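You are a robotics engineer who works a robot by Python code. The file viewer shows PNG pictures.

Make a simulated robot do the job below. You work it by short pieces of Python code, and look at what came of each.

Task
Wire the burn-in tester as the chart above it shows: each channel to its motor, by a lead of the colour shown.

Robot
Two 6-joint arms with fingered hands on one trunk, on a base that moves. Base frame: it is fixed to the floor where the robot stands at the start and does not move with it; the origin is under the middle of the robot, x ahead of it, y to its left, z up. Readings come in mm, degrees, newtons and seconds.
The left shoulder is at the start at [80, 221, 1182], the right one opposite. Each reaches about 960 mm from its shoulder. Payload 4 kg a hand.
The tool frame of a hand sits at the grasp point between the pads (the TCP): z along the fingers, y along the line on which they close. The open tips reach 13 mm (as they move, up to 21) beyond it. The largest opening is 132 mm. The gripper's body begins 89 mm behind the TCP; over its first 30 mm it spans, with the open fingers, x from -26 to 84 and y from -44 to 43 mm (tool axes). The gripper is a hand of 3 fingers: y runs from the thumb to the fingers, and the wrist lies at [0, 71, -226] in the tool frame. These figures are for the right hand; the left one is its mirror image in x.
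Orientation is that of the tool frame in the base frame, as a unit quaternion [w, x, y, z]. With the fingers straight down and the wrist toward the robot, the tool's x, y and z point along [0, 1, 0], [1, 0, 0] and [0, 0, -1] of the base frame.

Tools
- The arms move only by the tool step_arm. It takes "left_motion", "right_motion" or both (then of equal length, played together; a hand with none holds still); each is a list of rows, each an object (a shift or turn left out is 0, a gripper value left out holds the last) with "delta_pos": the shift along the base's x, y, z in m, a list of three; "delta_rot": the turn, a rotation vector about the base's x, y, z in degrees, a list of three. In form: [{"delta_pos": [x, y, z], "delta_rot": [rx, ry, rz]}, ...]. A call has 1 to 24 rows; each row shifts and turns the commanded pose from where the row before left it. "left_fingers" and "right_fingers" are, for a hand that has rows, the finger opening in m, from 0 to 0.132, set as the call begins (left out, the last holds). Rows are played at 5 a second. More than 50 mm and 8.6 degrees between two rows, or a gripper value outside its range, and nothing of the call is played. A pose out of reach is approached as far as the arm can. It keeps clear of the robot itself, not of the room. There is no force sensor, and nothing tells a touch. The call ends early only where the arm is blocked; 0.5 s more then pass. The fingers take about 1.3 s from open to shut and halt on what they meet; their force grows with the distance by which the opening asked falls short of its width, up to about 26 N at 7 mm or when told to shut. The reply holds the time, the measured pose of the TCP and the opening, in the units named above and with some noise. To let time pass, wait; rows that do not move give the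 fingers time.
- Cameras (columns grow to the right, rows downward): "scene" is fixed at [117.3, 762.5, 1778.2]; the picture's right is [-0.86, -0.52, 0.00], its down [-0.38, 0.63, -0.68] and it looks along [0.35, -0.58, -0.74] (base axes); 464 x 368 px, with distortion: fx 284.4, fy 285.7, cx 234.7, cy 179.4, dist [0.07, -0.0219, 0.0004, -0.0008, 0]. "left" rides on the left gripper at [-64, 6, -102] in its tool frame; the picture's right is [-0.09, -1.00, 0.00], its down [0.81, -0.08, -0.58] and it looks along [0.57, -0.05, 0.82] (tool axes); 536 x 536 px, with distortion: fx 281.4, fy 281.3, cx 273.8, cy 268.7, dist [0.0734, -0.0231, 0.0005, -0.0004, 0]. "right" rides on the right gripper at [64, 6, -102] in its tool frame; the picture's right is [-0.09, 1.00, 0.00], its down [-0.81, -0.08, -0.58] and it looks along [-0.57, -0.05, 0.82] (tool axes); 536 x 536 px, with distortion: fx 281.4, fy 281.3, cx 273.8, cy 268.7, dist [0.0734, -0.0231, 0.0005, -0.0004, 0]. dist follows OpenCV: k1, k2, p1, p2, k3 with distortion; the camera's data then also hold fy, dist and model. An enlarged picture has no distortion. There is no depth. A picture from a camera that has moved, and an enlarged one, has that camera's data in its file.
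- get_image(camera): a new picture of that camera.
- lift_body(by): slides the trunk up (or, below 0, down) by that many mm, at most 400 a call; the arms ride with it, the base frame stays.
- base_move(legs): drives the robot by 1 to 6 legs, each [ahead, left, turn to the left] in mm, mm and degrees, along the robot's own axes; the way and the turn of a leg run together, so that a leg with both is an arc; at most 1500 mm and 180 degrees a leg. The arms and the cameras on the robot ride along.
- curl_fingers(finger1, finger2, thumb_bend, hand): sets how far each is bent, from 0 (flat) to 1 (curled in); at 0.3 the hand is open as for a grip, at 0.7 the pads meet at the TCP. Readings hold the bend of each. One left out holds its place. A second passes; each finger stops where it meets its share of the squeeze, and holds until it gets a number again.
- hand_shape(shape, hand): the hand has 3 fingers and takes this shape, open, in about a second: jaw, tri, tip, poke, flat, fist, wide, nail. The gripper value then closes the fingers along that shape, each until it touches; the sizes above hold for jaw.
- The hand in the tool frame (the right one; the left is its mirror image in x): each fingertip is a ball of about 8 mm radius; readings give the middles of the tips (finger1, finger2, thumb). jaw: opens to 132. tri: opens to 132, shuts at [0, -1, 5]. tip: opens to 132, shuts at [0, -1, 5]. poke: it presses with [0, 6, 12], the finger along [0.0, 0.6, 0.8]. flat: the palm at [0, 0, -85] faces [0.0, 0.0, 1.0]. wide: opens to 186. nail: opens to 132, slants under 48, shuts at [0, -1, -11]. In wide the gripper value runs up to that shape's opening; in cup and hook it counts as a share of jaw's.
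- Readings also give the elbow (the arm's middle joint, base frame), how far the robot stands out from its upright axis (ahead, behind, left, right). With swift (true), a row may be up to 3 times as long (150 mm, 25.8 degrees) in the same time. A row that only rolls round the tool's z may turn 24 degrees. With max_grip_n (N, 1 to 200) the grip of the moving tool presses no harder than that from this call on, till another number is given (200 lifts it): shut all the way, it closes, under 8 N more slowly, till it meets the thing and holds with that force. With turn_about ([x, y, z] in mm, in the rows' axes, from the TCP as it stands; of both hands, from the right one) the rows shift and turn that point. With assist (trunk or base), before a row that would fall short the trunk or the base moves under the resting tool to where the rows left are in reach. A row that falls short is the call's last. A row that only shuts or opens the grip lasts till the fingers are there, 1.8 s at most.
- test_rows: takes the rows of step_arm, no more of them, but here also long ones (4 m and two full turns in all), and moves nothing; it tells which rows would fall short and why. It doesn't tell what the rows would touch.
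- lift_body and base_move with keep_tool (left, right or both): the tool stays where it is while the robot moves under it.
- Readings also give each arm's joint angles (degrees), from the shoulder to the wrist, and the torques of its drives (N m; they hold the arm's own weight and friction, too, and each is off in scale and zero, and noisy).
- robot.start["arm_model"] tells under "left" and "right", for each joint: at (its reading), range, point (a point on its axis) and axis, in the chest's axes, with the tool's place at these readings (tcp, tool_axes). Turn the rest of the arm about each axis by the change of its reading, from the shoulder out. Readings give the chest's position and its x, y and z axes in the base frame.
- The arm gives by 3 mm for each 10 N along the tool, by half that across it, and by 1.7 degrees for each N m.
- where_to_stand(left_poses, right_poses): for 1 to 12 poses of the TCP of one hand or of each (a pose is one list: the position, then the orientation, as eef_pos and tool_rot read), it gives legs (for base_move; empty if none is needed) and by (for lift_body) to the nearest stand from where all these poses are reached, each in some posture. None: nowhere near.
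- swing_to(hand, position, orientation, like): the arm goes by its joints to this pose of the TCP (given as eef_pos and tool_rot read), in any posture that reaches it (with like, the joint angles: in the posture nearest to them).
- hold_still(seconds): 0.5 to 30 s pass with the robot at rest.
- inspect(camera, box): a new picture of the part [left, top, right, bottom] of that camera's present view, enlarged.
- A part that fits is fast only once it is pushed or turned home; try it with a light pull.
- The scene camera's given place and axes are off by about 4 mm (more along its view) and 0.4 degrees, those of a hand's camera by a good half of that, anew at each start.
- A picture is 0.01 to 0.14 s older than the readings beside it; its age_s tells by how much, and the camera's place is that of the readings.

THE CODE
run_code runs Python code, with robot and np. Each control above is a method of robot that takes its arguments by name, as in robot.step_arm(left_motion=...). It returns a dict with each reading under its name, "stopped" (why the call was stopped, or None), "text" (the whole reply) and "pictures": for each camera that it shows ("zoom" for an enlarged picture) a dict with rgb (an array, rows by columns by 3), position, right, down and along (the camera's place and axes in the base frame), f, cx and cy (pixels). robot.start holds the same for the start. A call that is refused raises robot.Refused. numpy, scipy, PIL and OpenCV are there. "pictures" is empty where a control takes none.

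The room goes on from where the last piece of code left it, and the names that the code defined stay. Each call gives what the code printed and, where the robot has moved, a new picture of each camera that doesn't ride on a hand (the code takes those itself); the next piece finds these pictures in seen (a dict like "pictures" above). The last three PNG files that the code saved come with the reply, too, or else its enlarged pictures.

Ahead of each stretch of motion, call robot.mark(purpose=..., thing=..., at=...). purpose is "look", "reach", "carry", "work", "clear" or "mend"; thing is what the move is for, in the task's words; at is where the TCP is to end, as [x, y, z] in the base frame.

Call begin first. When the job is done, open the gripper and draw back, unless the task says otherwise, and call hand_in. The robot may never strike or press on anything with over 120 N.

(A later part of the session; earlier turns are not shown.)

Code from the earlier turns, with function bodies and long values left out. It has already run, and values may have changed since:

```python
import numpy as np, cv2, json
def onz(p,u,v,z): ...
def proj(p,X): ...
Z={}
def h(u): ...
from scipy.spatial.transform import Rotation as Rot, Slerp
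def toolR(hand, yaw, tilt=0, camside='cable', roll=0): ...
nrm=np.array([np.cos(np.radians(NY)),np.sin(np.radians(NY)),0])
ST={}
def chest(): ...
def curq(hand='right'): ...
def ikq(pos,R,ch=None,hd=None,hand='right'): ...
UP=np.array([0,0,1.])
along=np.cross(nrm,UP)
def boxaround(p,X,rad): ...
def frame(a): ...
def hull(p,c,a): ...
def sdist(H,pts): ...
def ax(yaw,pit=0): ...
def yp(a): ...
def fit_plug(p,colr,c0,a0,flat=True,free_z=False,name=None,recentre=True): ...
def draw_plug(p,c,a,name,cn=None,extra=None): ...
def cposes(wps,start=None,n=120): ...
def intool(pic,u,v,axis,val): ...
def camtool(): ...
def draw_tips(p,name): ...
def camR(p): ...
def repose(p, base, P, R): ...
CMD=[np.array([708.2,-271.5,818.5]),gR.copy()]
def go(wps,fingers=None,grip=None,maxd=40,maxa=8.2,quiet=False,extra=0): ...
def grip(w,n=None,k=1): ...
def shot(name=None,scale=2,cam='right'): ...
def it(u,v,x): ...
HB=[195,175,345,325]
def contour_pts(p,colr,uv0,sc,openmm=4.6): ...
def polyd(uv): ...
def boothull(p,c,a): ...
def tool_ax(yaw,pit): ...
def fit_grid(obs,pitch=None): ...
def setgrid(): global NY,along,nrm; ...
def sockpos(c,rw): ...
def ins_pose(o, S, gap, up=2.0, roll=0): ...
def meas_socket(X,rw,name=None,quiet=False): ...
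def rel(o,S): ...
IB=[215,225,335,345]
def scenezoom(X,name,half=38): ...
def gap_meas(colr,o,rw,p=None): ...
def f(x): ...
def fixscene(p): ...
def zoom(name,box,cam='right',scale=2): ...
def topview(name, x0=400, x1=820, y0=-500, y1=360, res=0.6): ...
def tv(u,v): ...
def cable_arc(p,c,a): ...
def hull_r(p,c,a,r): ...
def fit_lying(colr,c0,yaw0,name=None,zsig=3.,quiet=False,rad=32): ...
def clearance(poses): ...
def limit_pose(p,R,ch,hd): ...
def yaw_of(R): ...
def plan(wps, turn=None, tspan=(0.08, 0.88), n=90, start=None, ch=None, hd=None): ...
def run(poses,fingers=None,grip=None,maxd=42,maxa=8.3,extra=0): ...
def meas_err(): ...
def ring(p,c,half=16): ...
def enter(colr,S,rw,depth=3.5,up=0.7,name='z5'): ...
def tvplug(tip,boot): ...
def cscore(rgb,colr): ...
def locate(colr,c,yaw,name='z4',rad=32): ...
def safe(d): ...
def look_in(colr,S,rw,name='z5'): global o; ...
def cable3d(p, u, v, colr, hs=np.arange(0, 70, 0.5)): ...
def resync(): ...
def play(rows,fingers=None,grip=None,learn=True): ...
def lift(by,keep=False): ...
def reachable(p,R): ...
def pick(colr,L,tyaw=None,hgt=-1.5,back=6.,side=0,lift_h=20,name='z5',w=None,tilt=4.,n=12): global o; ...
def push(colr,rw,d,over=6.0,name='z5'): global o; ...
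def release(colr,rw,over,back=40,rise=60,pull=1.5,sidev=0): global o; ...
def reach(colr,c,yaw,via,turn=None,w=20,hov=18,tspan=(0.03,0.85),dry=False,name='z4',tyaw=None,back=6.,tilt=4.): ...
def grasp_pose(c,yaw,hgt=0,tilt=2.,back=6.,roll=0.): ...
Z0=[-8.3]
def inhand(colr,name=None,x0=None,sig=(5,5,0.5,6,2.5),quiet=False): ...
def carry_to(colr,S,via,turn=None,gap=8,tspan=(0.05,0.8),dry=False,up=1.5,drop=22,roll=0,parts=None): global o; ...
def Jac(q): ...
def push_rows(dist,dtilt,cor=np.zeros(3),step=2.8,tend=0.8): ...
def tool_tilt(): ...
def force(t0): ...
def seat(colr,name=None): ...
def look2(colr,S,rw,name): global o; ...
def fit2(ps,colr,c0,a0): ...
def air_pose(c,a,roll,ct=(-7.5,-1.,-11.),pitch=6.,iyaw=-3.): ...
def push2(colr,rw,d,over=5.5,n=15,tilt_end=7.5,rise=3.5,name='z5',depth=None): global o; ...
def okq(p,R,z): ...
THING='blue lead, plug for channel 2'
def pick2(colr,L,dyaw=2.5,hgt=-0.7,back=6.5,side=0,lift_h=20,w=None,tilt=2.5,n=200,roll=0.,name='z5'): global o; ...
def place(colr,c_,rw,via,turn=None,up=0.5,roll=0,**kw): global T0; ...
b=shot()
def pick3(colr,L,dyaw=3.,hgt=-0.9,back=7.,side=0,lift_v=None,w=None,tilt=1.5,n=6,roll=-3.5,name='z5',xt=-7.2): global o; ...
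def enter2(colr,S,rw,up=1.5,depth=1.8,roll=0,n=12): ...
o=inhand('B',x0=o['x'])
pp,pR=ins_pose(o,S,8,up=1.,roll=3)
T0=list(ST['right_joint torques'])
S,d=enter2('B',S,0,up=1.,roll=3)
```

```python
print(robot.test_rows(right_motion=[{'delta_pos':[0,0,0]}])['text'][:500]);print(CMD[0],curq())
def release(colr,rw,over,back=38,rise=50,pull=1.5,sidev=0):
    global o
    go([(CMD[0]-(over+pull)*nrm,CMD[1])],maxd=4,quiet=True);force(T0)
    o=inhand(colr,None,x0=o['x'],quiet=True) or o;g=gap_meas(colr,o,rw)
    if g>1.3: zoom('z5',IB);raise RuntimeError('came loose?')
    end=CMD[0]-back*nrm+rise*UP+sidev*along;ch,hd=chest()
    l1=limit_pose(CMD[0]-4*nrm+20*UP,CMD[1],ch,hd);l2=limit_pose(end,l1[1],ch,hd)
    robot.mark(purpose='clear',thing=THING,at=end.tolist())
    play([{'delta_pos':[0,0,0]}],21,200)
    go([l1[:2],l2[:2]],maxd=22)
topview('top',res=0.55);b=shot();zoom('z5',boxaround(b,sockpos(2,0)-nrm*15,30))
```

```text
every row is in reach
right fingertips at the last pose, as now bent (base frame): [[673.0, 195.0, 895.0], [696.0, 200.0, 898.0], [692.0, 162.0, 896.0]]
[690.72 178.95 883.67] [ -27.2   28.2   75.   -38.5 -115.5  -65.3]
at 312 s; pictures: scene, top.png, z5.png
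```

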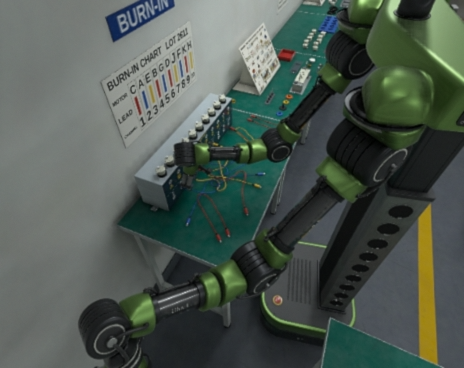

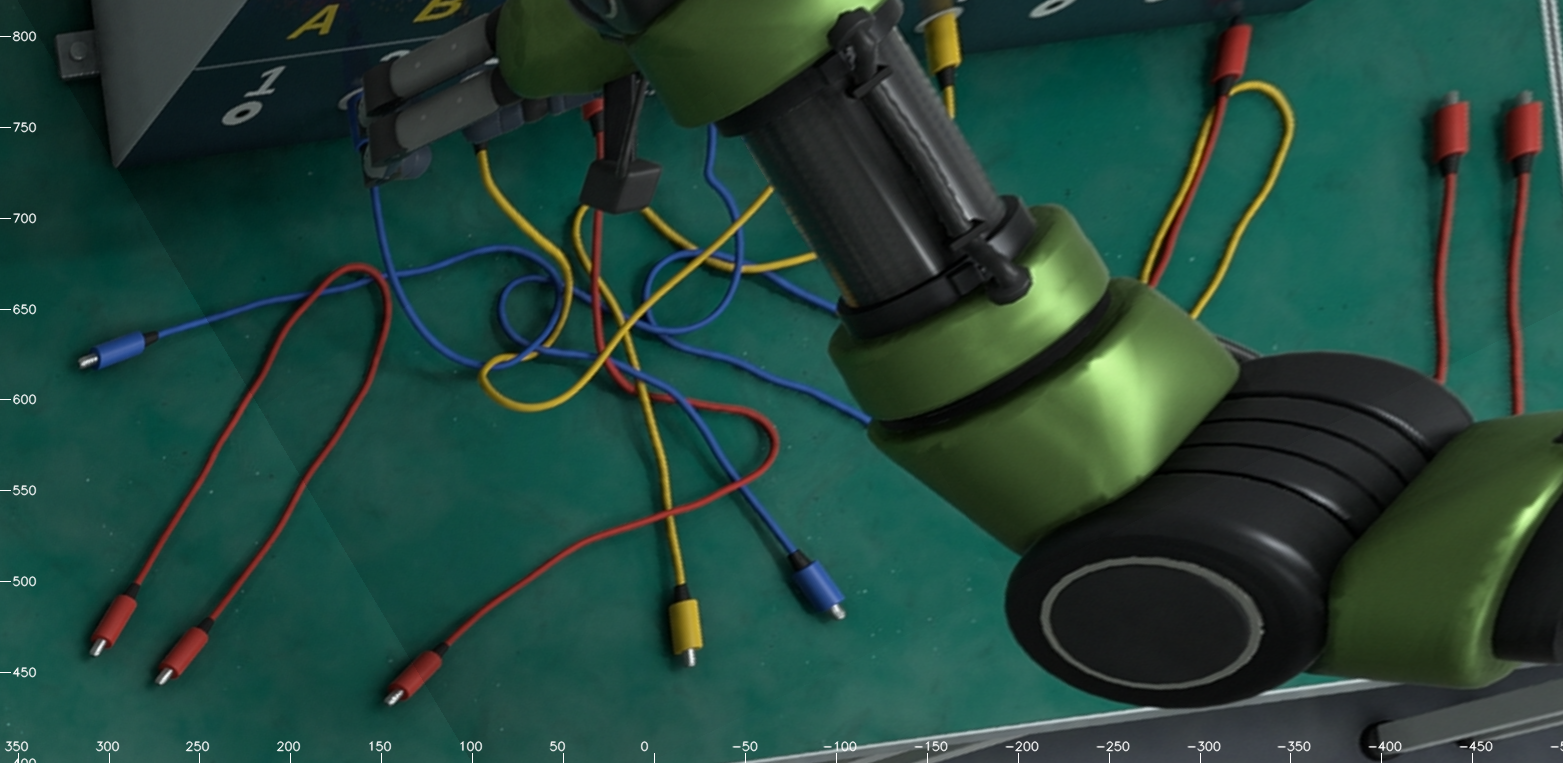

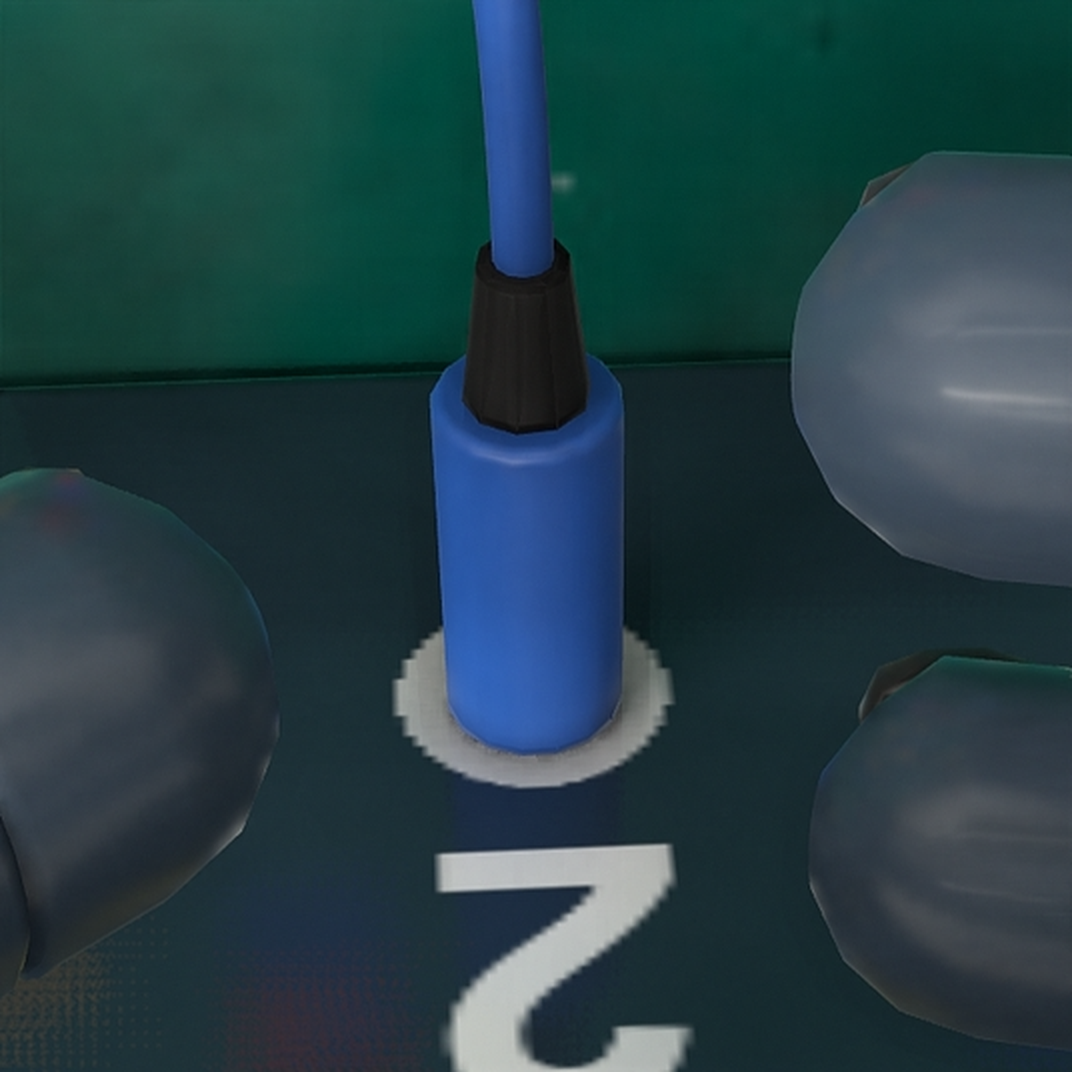

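```python
CMD[1]=Rot.from_rotvec(np.radians([0.15,0.3,-0.45])).as_matrix()@CMD[1];CMD[0]=np.array([689.6,179.9,884.0])
def reach(colr,c,yaw,via,turn=None,w=18,hov=18,tspan=(0.03,0.85),dry=False,name='z4',dyaw=3.,back=7.,tilt=2.,roll=-3.5,dz=0,mark=True):
    gp,gR=grasp_pose(c,yaw+dyaw,hov,tilt,back,roll=roll)
    ps=plan(list(via)+([gp+UP*30] if dz>-30 else [])+[(gp-min(dz,0)*UP,gR)],turn=turn,tspan=tspan)
    assert ps is not None
    if dz>=0: assert reachable(gp-UP*(hov+3),gR),'grasp out of reach'
    if dry: return ps
    if mark: robot.mark(purpose='reach',thing=THING,at=(gp-UP*hov).tolist())
    run(ps,fingers=w,grip=200,extra=1 if dz>=0 else 0)
    if dz<0: lift(dz)
    L=locate(colr,c,yaw,name);print(meas_err());return L
THING='red lead, plug for motor C'
c,yaw=tvplug((158,684),(211,620));print(c,yaw)
robot.mark(purpose='reach',thing=THING,at=c.tolist())
lift(102)
L=reach('R',c,yaw,[[570,225,930]],turn=130);shot('r2')
```

```text
[461.01 258.84 805.5 ] 140.37099469553573
lift: chest [  1.1   1.2 101.5] tcp [ -1.2   0.2 101.7]
err [-1.08  0.15  0.12]
plan: turn 132, margin 5 jump 2, most lean 15, end off 0.0, clearance 40, lowest 817 [ -47.    2.   81.  -12.  -41. -159.]
t 318.1 rows 18 cmd [466.52 255.01 815.2 ] meas-cmd [-1.22 -0.31  0.5 ] [0.24 0.14 0.68] w 18.5 [ -46.    2.   81.  -11.  -41. -161.]
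lying [457.98 261.68 805.36] yaw 140.7 dr 0.16 inl 0.83 n 221 in tool [-10.49   0.34  10.21]
[-0.28  0.    0.18]
at 318 s; pictures: scene, z4.png, r2.png
```

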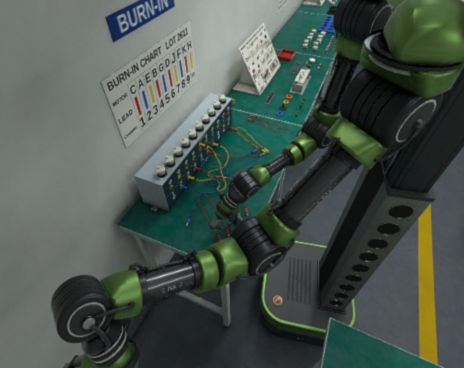

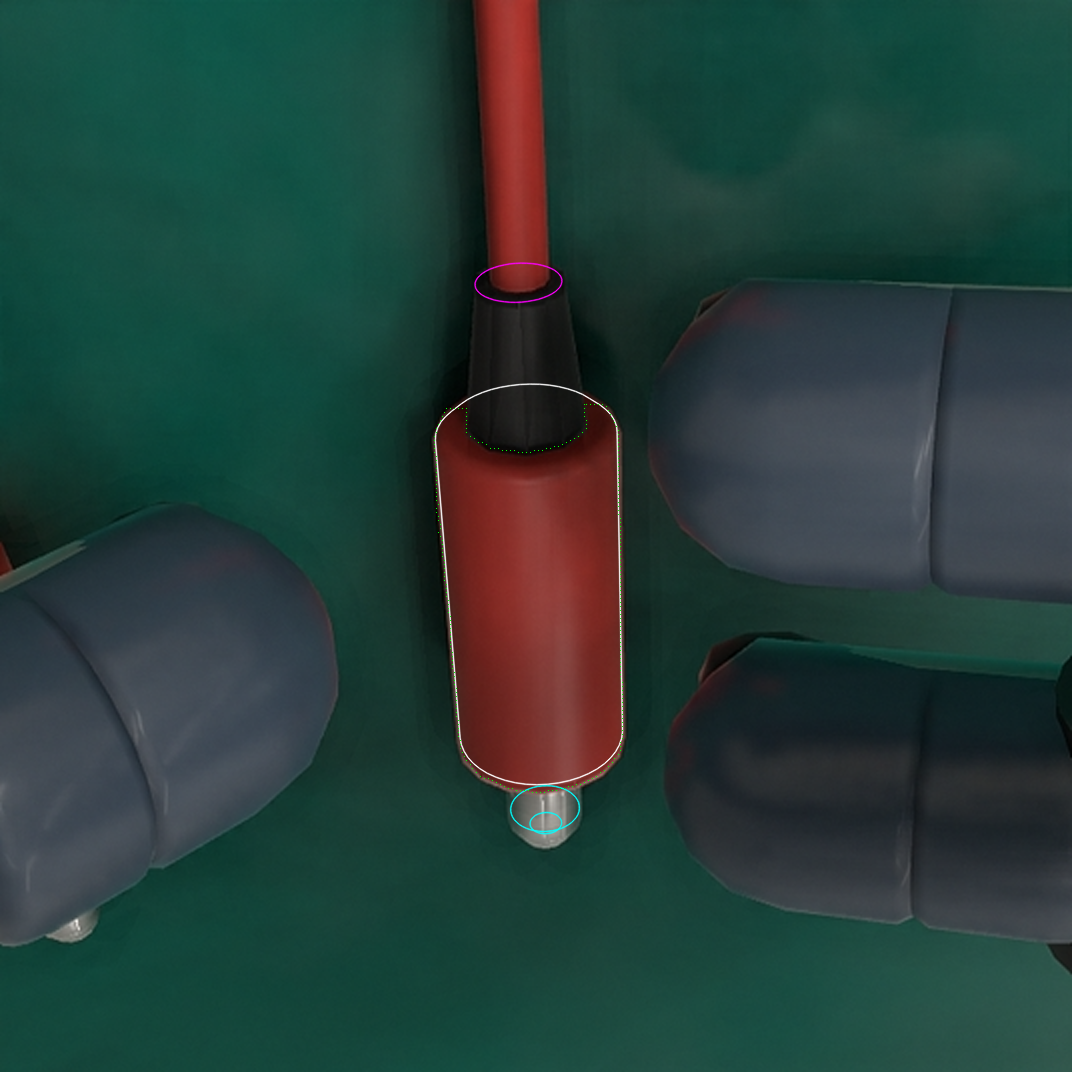

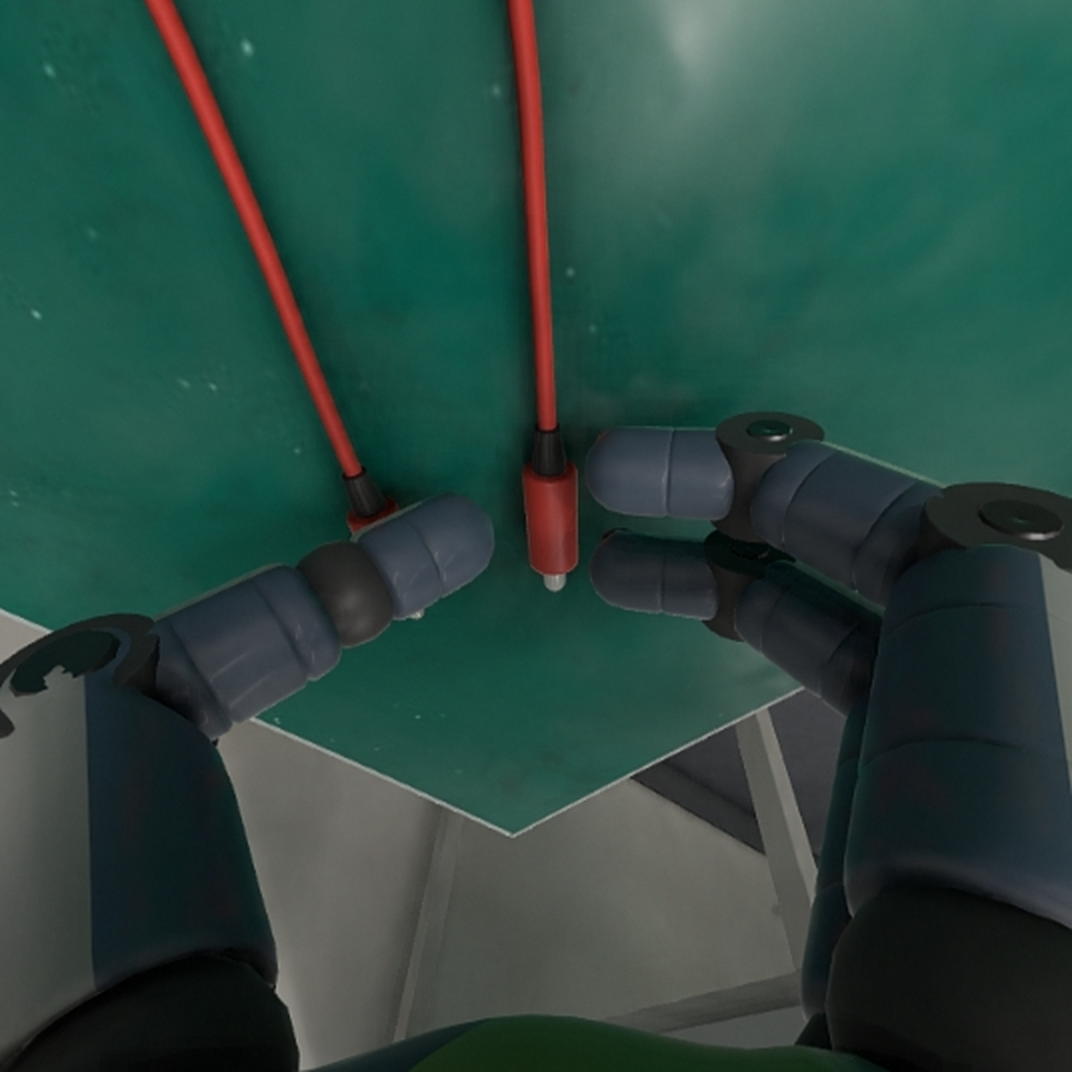

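```python
Z0[0]=-8.5;pick3('R',L,dyaw=3.,tilt=2.5,back=7.3,hgt=-1.1);
ps=carry_to('R',sockpos(3,1),[[500,225,865],[600,160,925]],turn=-130,dry=True,up=0.5,roll=5,drop=8)
```

```text
shift [ 1.1 -0.8 -0. ]
down: z 797.2 [-0.96  0.73  1.26]
force fwd 2.5 along -2.9 up -3.3, moment about left 0.25
t 321.5 w 7.2 [[12.4, 11.0, -12.0], [-12.0, 11.4, -10.7], [0.2, -11.3, -12.6]] meas-cmd [-0.76  0.04  2.14]
seat: thumb 483.6 finger 614.0 gap 130.4 | front 957.1 junction 575.7 length 381.4 w 7.2
in hand [-7.82 -1.55 -8.65 -6.64  1.21] tip [-29.67  -4.1   -8.19] inl 0.84 n 116
seat: thumb 484.0 finger 612.8 gap 128.8 | front 956.0 junction 570.1 length 385.9 w 7.1
in hand [-7.63 -1.45 -8.66 -7.13  0.59] tip [-29.46  -4.18  -8.43] inl 0.92 n 129
in hand [-7.63 -1.46 -8.64 -7.07  0.33] tip [-29.46  -4.17  -8.51] inl 0.93 n 130
plan: turn -129, margin 5 jump 2, most lean 8, end off 0.0, clearance 17, lowest 817 [ -19.   25.   70.  -34. -108.  -71.]
at 325 s; pictures: scene, z3.png, z5.png
```

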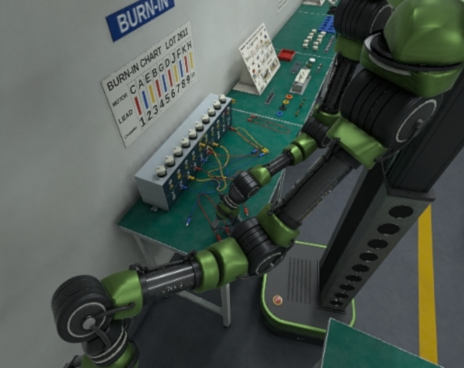

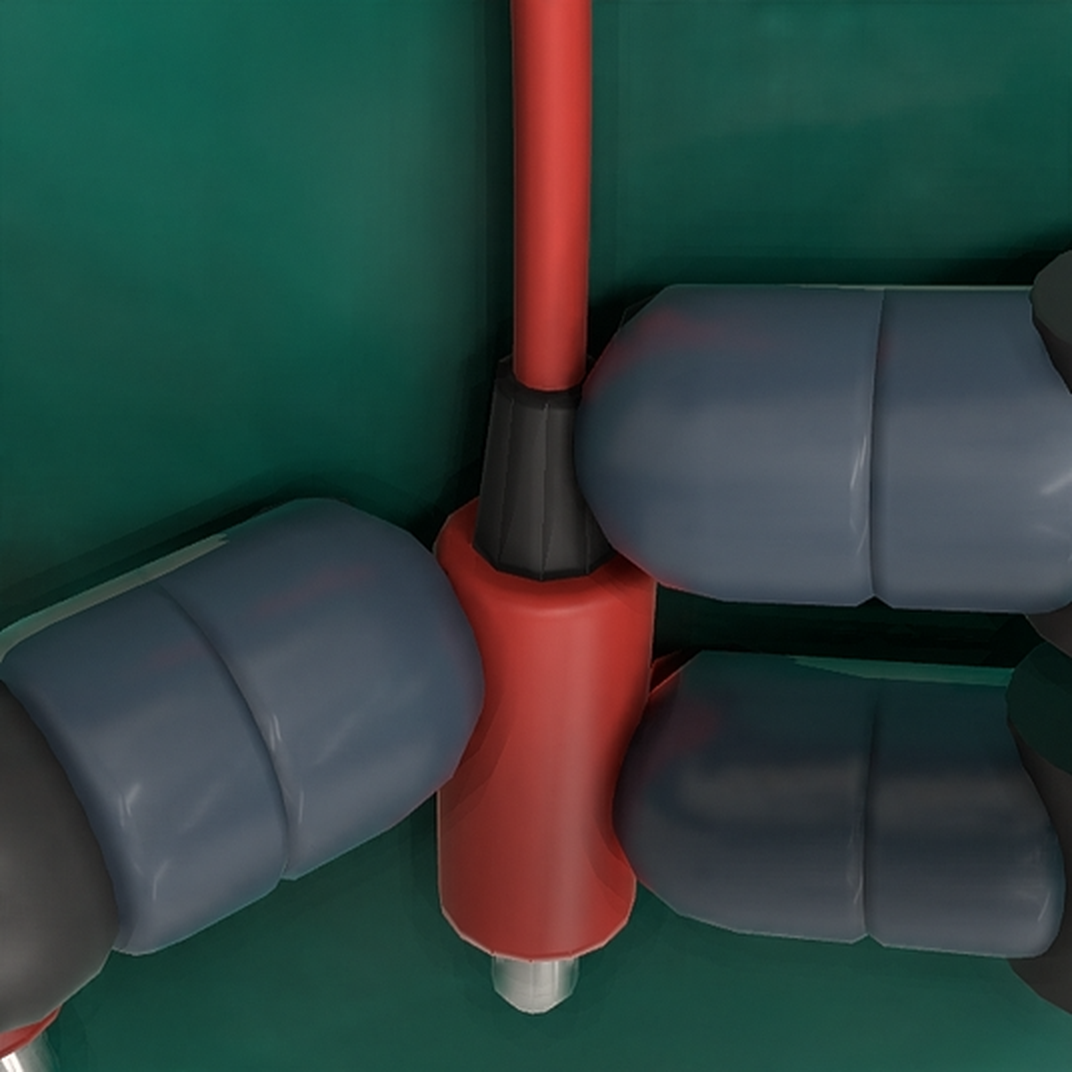

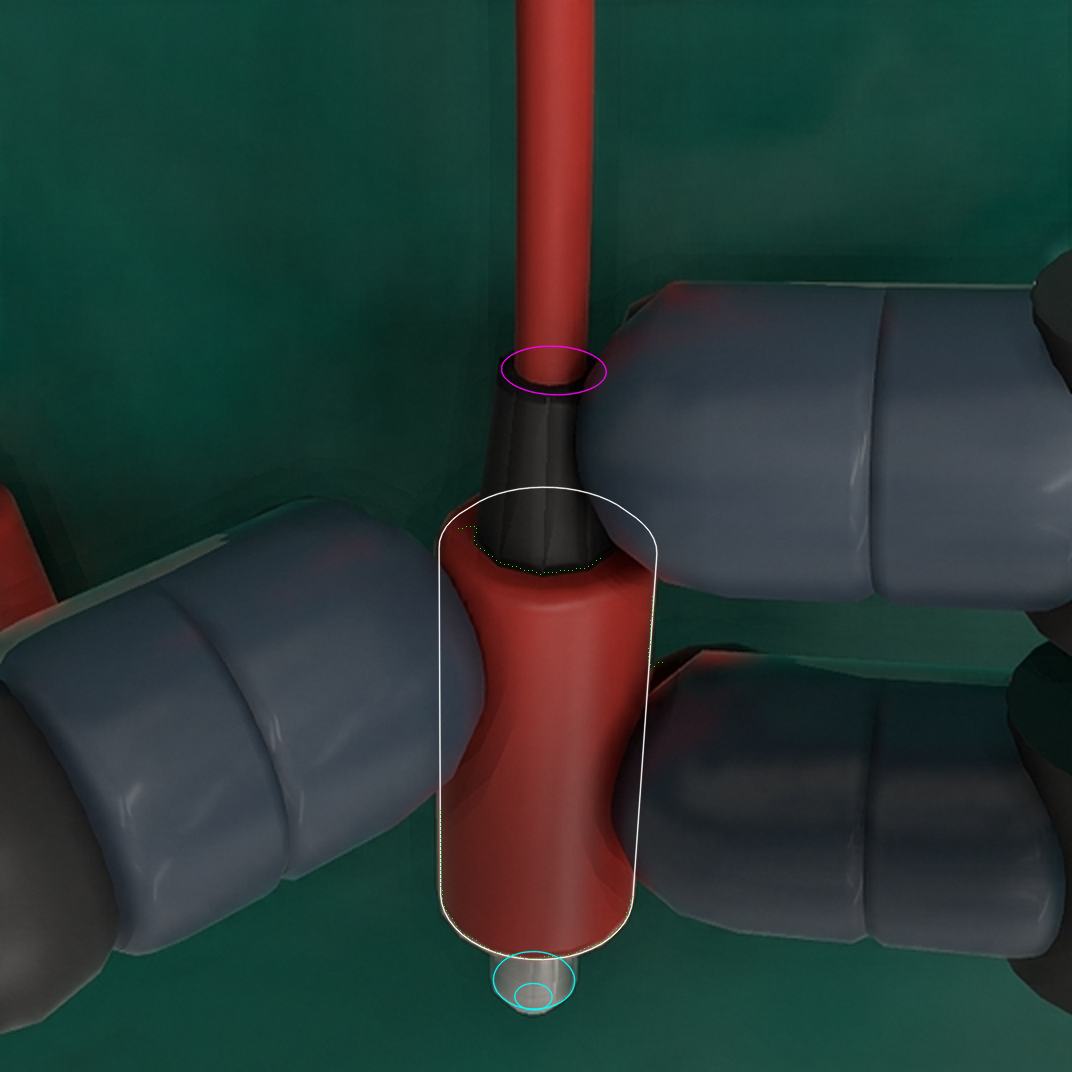

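```python
def cord_line(p,colr,A,B,z,half=7):
    # straight fit of a cord near the segment A-B at height z
    A=np.array([A[0],A[1],z]);B=np.array([B[0],B[1],z]);u=(B-A)/np.linalg.norm(B-A);nn=np.cross(UP,u);t=np.arange(-half,half,0.1);pts=[]
    for s_ in np.linspace(0,1,13):
        X=A+(B-A)*s_+t[:,None]*nn;uv=proj(p,X).astype(np.float32)
        v=cscore(cv2.remap(p['rgb'],uv[None,:,0].copy(),uv[None,:,1].copy(),cv2.INTER_LINEAR),colr)[0];m=v>0
        if 20<m.sum()<62 and not m[0] and not m[-1]: pts.append(A+(B-A)*s_+t[m].mean()*nn)
    pts=np.array(pts);c=pts.mean(0);u2=np.linalg.svd(pts-c)[2][0];u2*=np.sign(u2@u)
    print('cord',len(pts),c,'yaw %.1f'%yp(u2)[0],'residuals',((pts-c)@np.cross(UP,u2)).round(1));return c,u2
b=shot('r2');e=meas_err();zc=801.5-e[2]
print(onz(b,h(355),h(474),805.5),[onz(b,h(u),h(v),zc).round(1) for u,v in ((340,445),(250,220),(160,20))])
```

```text
[493.4 291.6 805.5] [array([499.7, 290.9, 801.5]), array([536.8, 265.1, 801.5]), array([559. , 251.4, 801.5])]
at 327 s; pictures: r2.png
```

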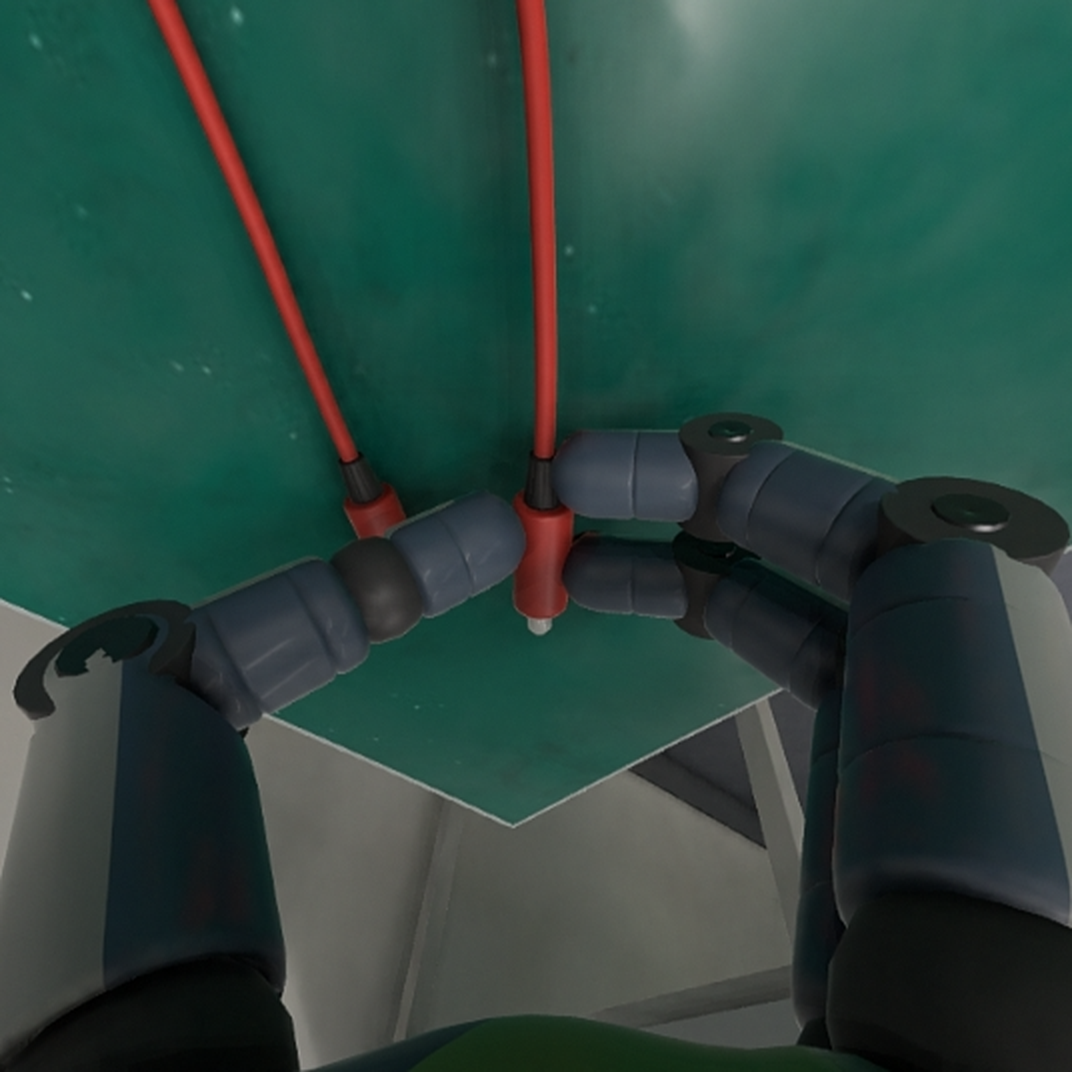

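```python
def held_pose(c,yaw,tilt,roll=0.):
    # tool pose that puts the held plug's centre at c with that yaw; tilt is the tool's
    R=toolR('right',yaw-o['x'][3],tilt,roll=roll);return np.array(c,float)-R@o['ct'],R
def deepen(colr,c,yaw,via=(),turn=None,tilt=3.,roll=-2.,n=10,press=3.):
    global o
    e=meas_err();gp,gR=held_pose([c[0],c[1],809.5-e[2]],yaw,tilt,roll);print(ikq(gp,gR))
    assert reachable(gp-UP*5,gR)
    ps=plan(list(via)+[gp+UP*13,(gp+UP*5,gR)],turn=turn,tspan=(0.0,0.8));assert ps is not None
    robot.mark(purpose='carry',thing=THING,at=gp.tolist())
    run(ps,maxd=22);tq0=list(ST['right_joint torques']);zoom('z2',HB);seat(colr)
    go([(gp-UP*5.,gR)],maxd=3.5,quiet=True,fingers=0,grip=press);print('z',CMD[0][2]+meas_err()[2]);force(tq0);seat(colr,'z3')
    go([(CMD[0]+UP*22,gR)],maxd=8,quiet=True,fingers=0,grip=n);seat(colr,'z4')
cc,u=cord_line(b,'R',[521,276],[551,256],zc)
deepen('R',cc+u*4,143.)
Z0[0]=-10.5;o=inhand('R','z5',x0=o['x'])
```

```text
cord 13 [535.52 265.27 801.49] yaw -34.6 residuals [ 0.2  0.1  0.1  0.  -0.1 -0.1 -0.2 -0.2 -0.1 -0.   0.   0.1  0.2]
[-35.43  10.9   68.02   8.37 -37.55 172.22]
Traceback (most recent call last):
  File "code145", line 14, in <module>
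    deepen('R',cc+u*4,143.)
    ~~~~~~^^^^^^^^^^^^^^^^^
  File "code145", line 7, in deepen
    assert reachable(gp-UP*5,gR)
           ~~~~~~~~~^^^^^^^^^^^^
AssertionError
at 327 s; pictures: none, as the robot has not moved
```

```python
for s_ in (-12,4):
  for rl in (-6,-2,3):
    print(s_,rl,[ikq(*held_pose([*(cc+u*s_)[:2],809.5],yw,3,rl))[5].round(0) for yw in (128,132,136,140,144)])
for nm,pt,yw in (('B1a',(645,238),108),('R2b',(520,45),118),('R2b2',(500,72),128)):
    print(nm,ikq(*held_pose([*pt,809.5],yw,3,0)))
```

```text
-12 -6 [np.float64(-153.0), np.float64(-161.0), np.float64(-170.0), np.float64(-179.0), np.float64(172.0)]
-12 -2 [np.float64(-156.0), np.float64(-163.0), np.float64(-171.0), np.float64(-179.0), np.float64(174.0)]
-12 3 [np.float64(-159.0), np.float64(-165.0), np.float64(-172.0), np.float64(-179.0), np.float64(175.0)]
4 -6 [np.float64(-156.0), np.float64(-165.0), np.float64(-174.0), np.float64(177.0), np.float64(169.0)]
4 -2 [np.float64(-159.0), np.float64(-167.0), np.float64(-174.0), np.float64(178.0), np.float64(170.0)]
4 3 [np.float64(-162.0), np.float64(-168.0), np.float64(-175.0), np.float64(179.0), np.float64(172.0)]
B1a [ -28.73   19.88   55.72  -20.87  -39.44 -142.87]
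R2b [ -18.92  -16.77   97.79   -0.78  -41.12 -174.15]
R2b2 [-23.45 -15.89  97.09   4.56 -41.48 177.66]
at 327 s; pictures: none, as the robot has not moved
```

```python
cx=cc-u*7+ax(130)*4.5
deepen('R',cx,130.)
Z0[0]=-10.5;o=inhand('R','z5',x0=o['x'])
```

```text
[ -39.84   10.74   68.24  -10.68  -37.97 -159.69]
plan: turn -7, margin 9 jump 0, most lean 4, end off 0.0, clearance 136, lowest 807 [ -40.   10.   69.  -10.  -39. -160.]
t 328.7 rows 4 cmd [531.33 266.98 805.41] meas-cmd [0.77 0.02 0.19] [0.3  0.36 0.54] w 7.1 [ -40.   10.   70.   -9.  -39. -161.]
seat: thumb 484.3 finger 611.1 gap 126.8 | front 956.7 junction 567.6 length 389.1 w 7.1
z 799.1432876144015
force fwd 3.4 along -1.2 up -9.7, moment about left 0.43
seat: thumb 469.4 finger 593.7 gap 124.3 | front 973.7 junction 572.3 length 401.4 w 8.4
seat: thumb 497.9 finger 596.6 gap 98.7 | front 956.0 junction 561.9 length 394.1 w 5.9
in hand [ -5.96  -1.08 -10.48  -6.69   1.11] tip [-27.8   -3.64 -10.05] inl 0.86 n 128
at 331 s; pictures: scene, z3.png, z4.png, z5.png
```

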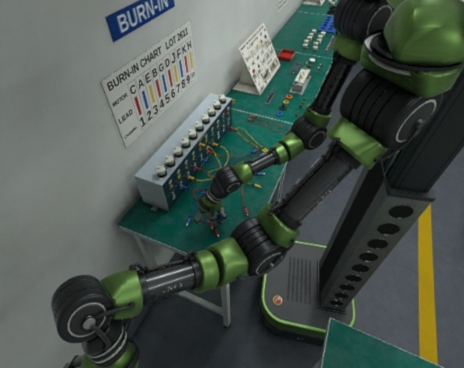

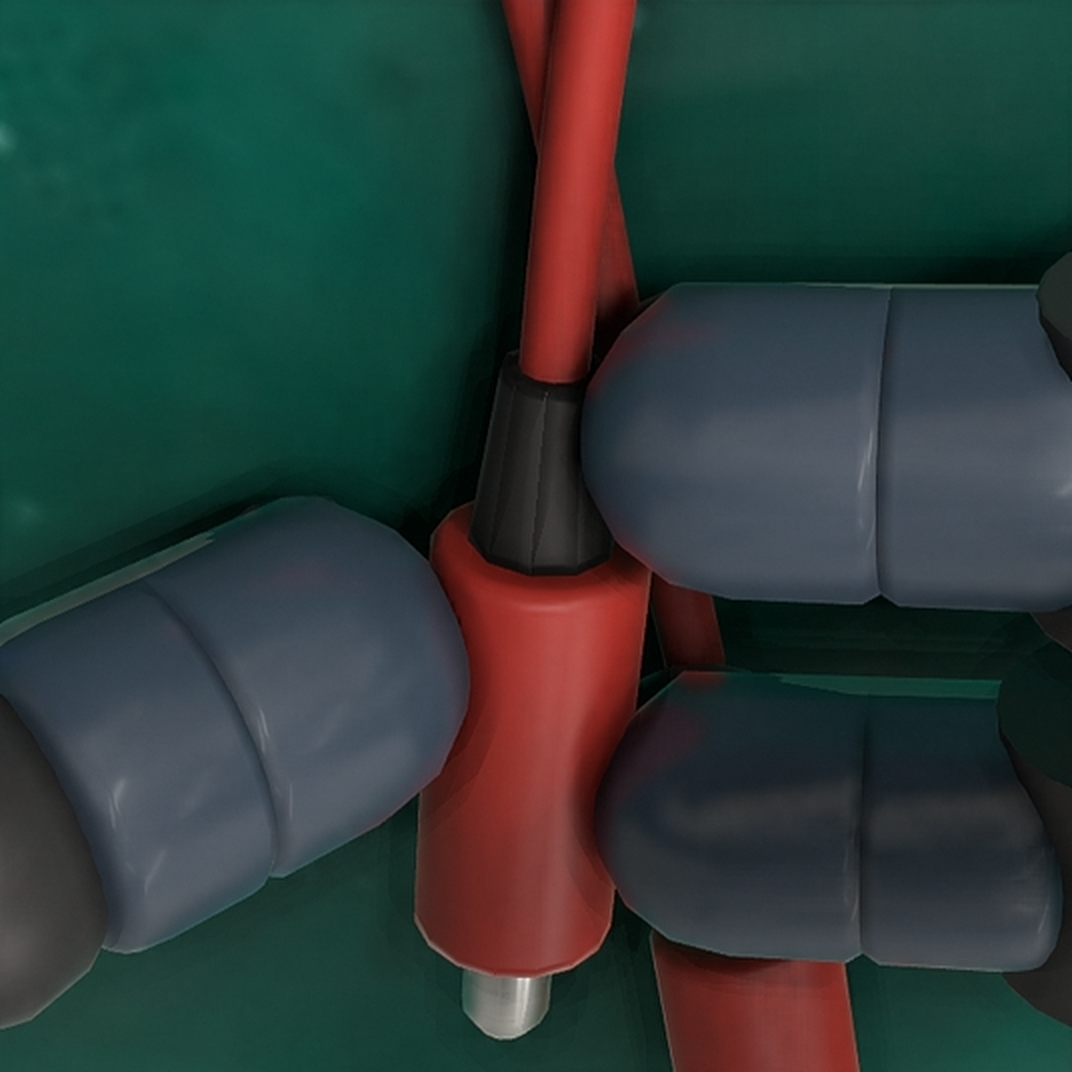

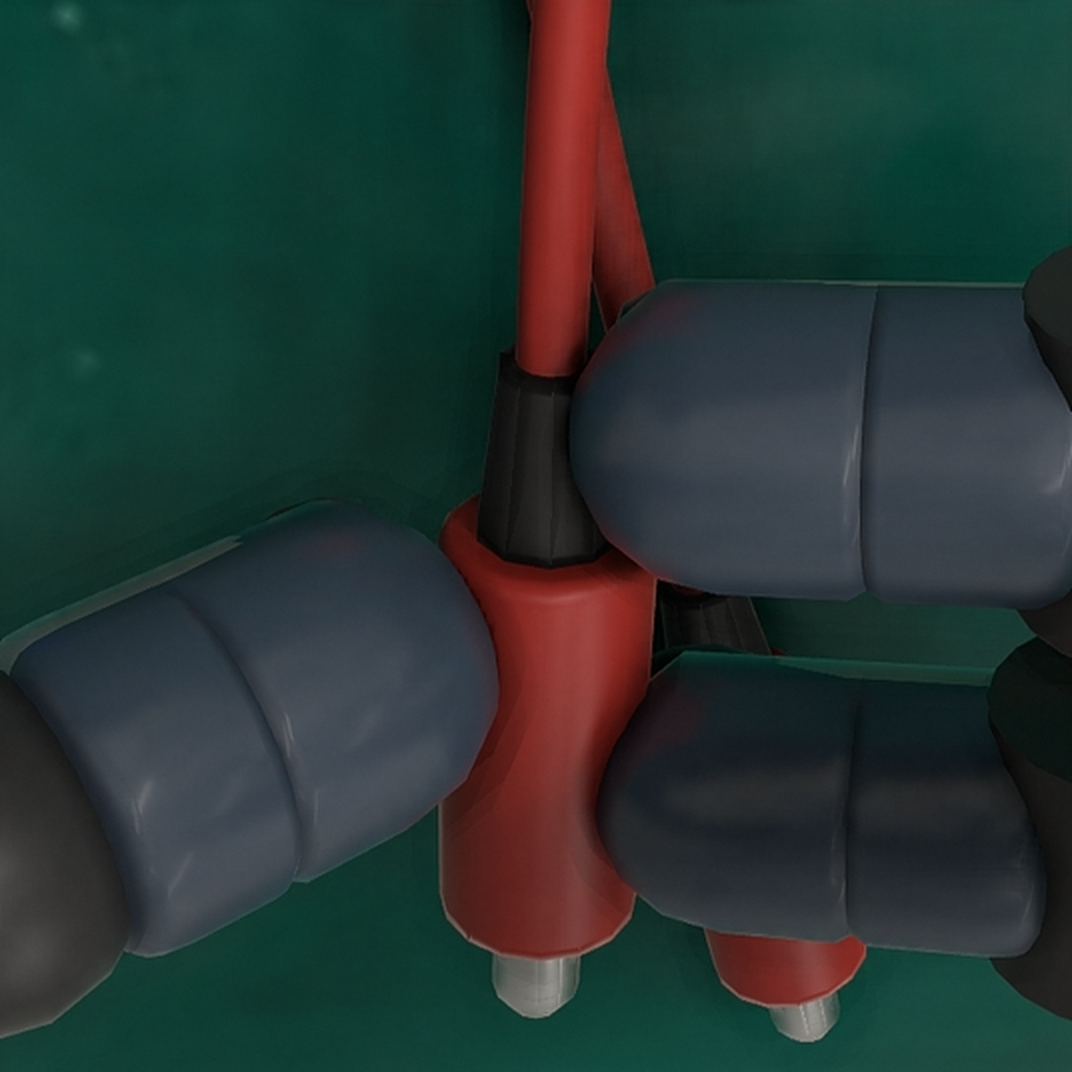

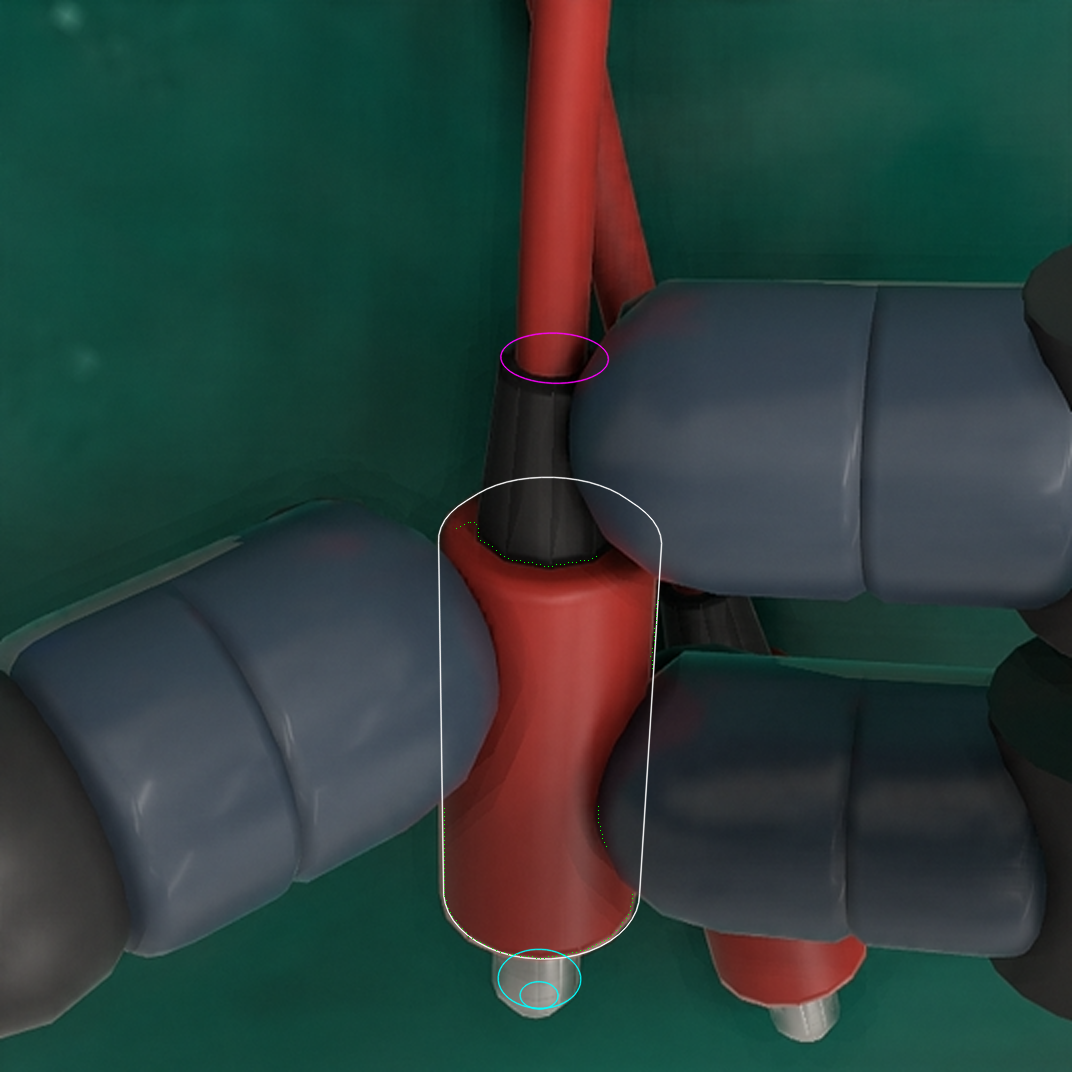

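```python
p3=Z['z3'];p4=Z['z4'];zc=801.7
A=[onz(p3,h(u_),h(v_),zc) for u_,v_ in ((530,5),(612,255),(690,640))];print(np.round(A,1))
B=[onz(p4,h(u_),h(v_),z_) for u_,v_,z_ in ((622,260,802.5),(712,640,805.5),(805,1020,805.5))];print(np.round(B,1))
u=A[2]-A[0];u/=np.linalg.norm(u);print(yp(u))
Z0[0]=-8.0;o=inhand('R',x0=o['x']);cnow=CMD[0]+CMD[1]@o['ct'];print(cnow,[((np.array(X)-cnow)@ax(130),(np.array(X)-cnow)@ax(220)) for X in A+B])
```

```text
[[554.7 242.1 801.7]
 [543.2 249.  801.7]
 [523.4 263.9 801.7]]
[[535.5 256.8 802.5]
 [512.3 272.6 805.5]
 [479.8 295.1 805.5]]
(np.float64(145.25829392121702), np.float64(0.0))
in hand [-7.88 -1.23 -8.15 -7.68 -0.89] tip [-29.68  -4.17  -8.49] inl 0.81 n 123
[526.51 272.73 826.  ] [(np.float64(-41.52806600477936), np.float64(-1.9178887852839825)), (np.float64(-28.9450636881327), np.float64(2.4847709358303343)), (np.float64(-4.760434860902967), np.float64(8.111836159523824)), (np.float64(-18.005278287768245), np.float64(3.364574936953754)), (np.float64(8.998914311036815), np.float64(10.939732285278296)), (np.float64(47.13071317648612), np.float64(21.37845003122313))]
at 331 s; pictures: 1244_zoom.png
```

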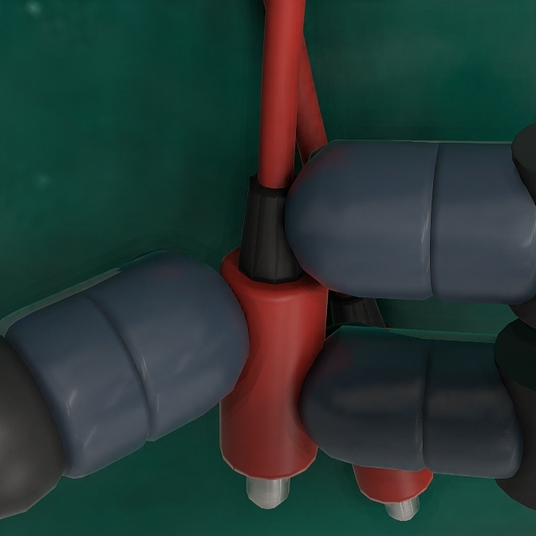

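```python
uu=ax(145.3);X0=np.array([543.2,249.,0])-uu*6
cx=X0+ax(130)*4.5;e=meas_err()
gp,gR=held_pose([cx[0],cx[1],809.5-e[2]],130,3.,-2.)
go([(gp+UP*14,gR),(gp+UP*7,gR)],maxd=20,fingers=0,grip=5);seat('R','z3');b=shot('r2')
```

```text
t 332.4 cmd [550.12 243.33 807.15] meas-cmd [-0.12 -0.23  1.15] [0.2  0.38 0.65] w 5.3
seat: thumb 492.1 finger 596.3 gap 104.3 | front 948.9 junction 551.3 length 397.6 w 5.3
at 333 s; pictures: scene, z3.png, r2.png
```

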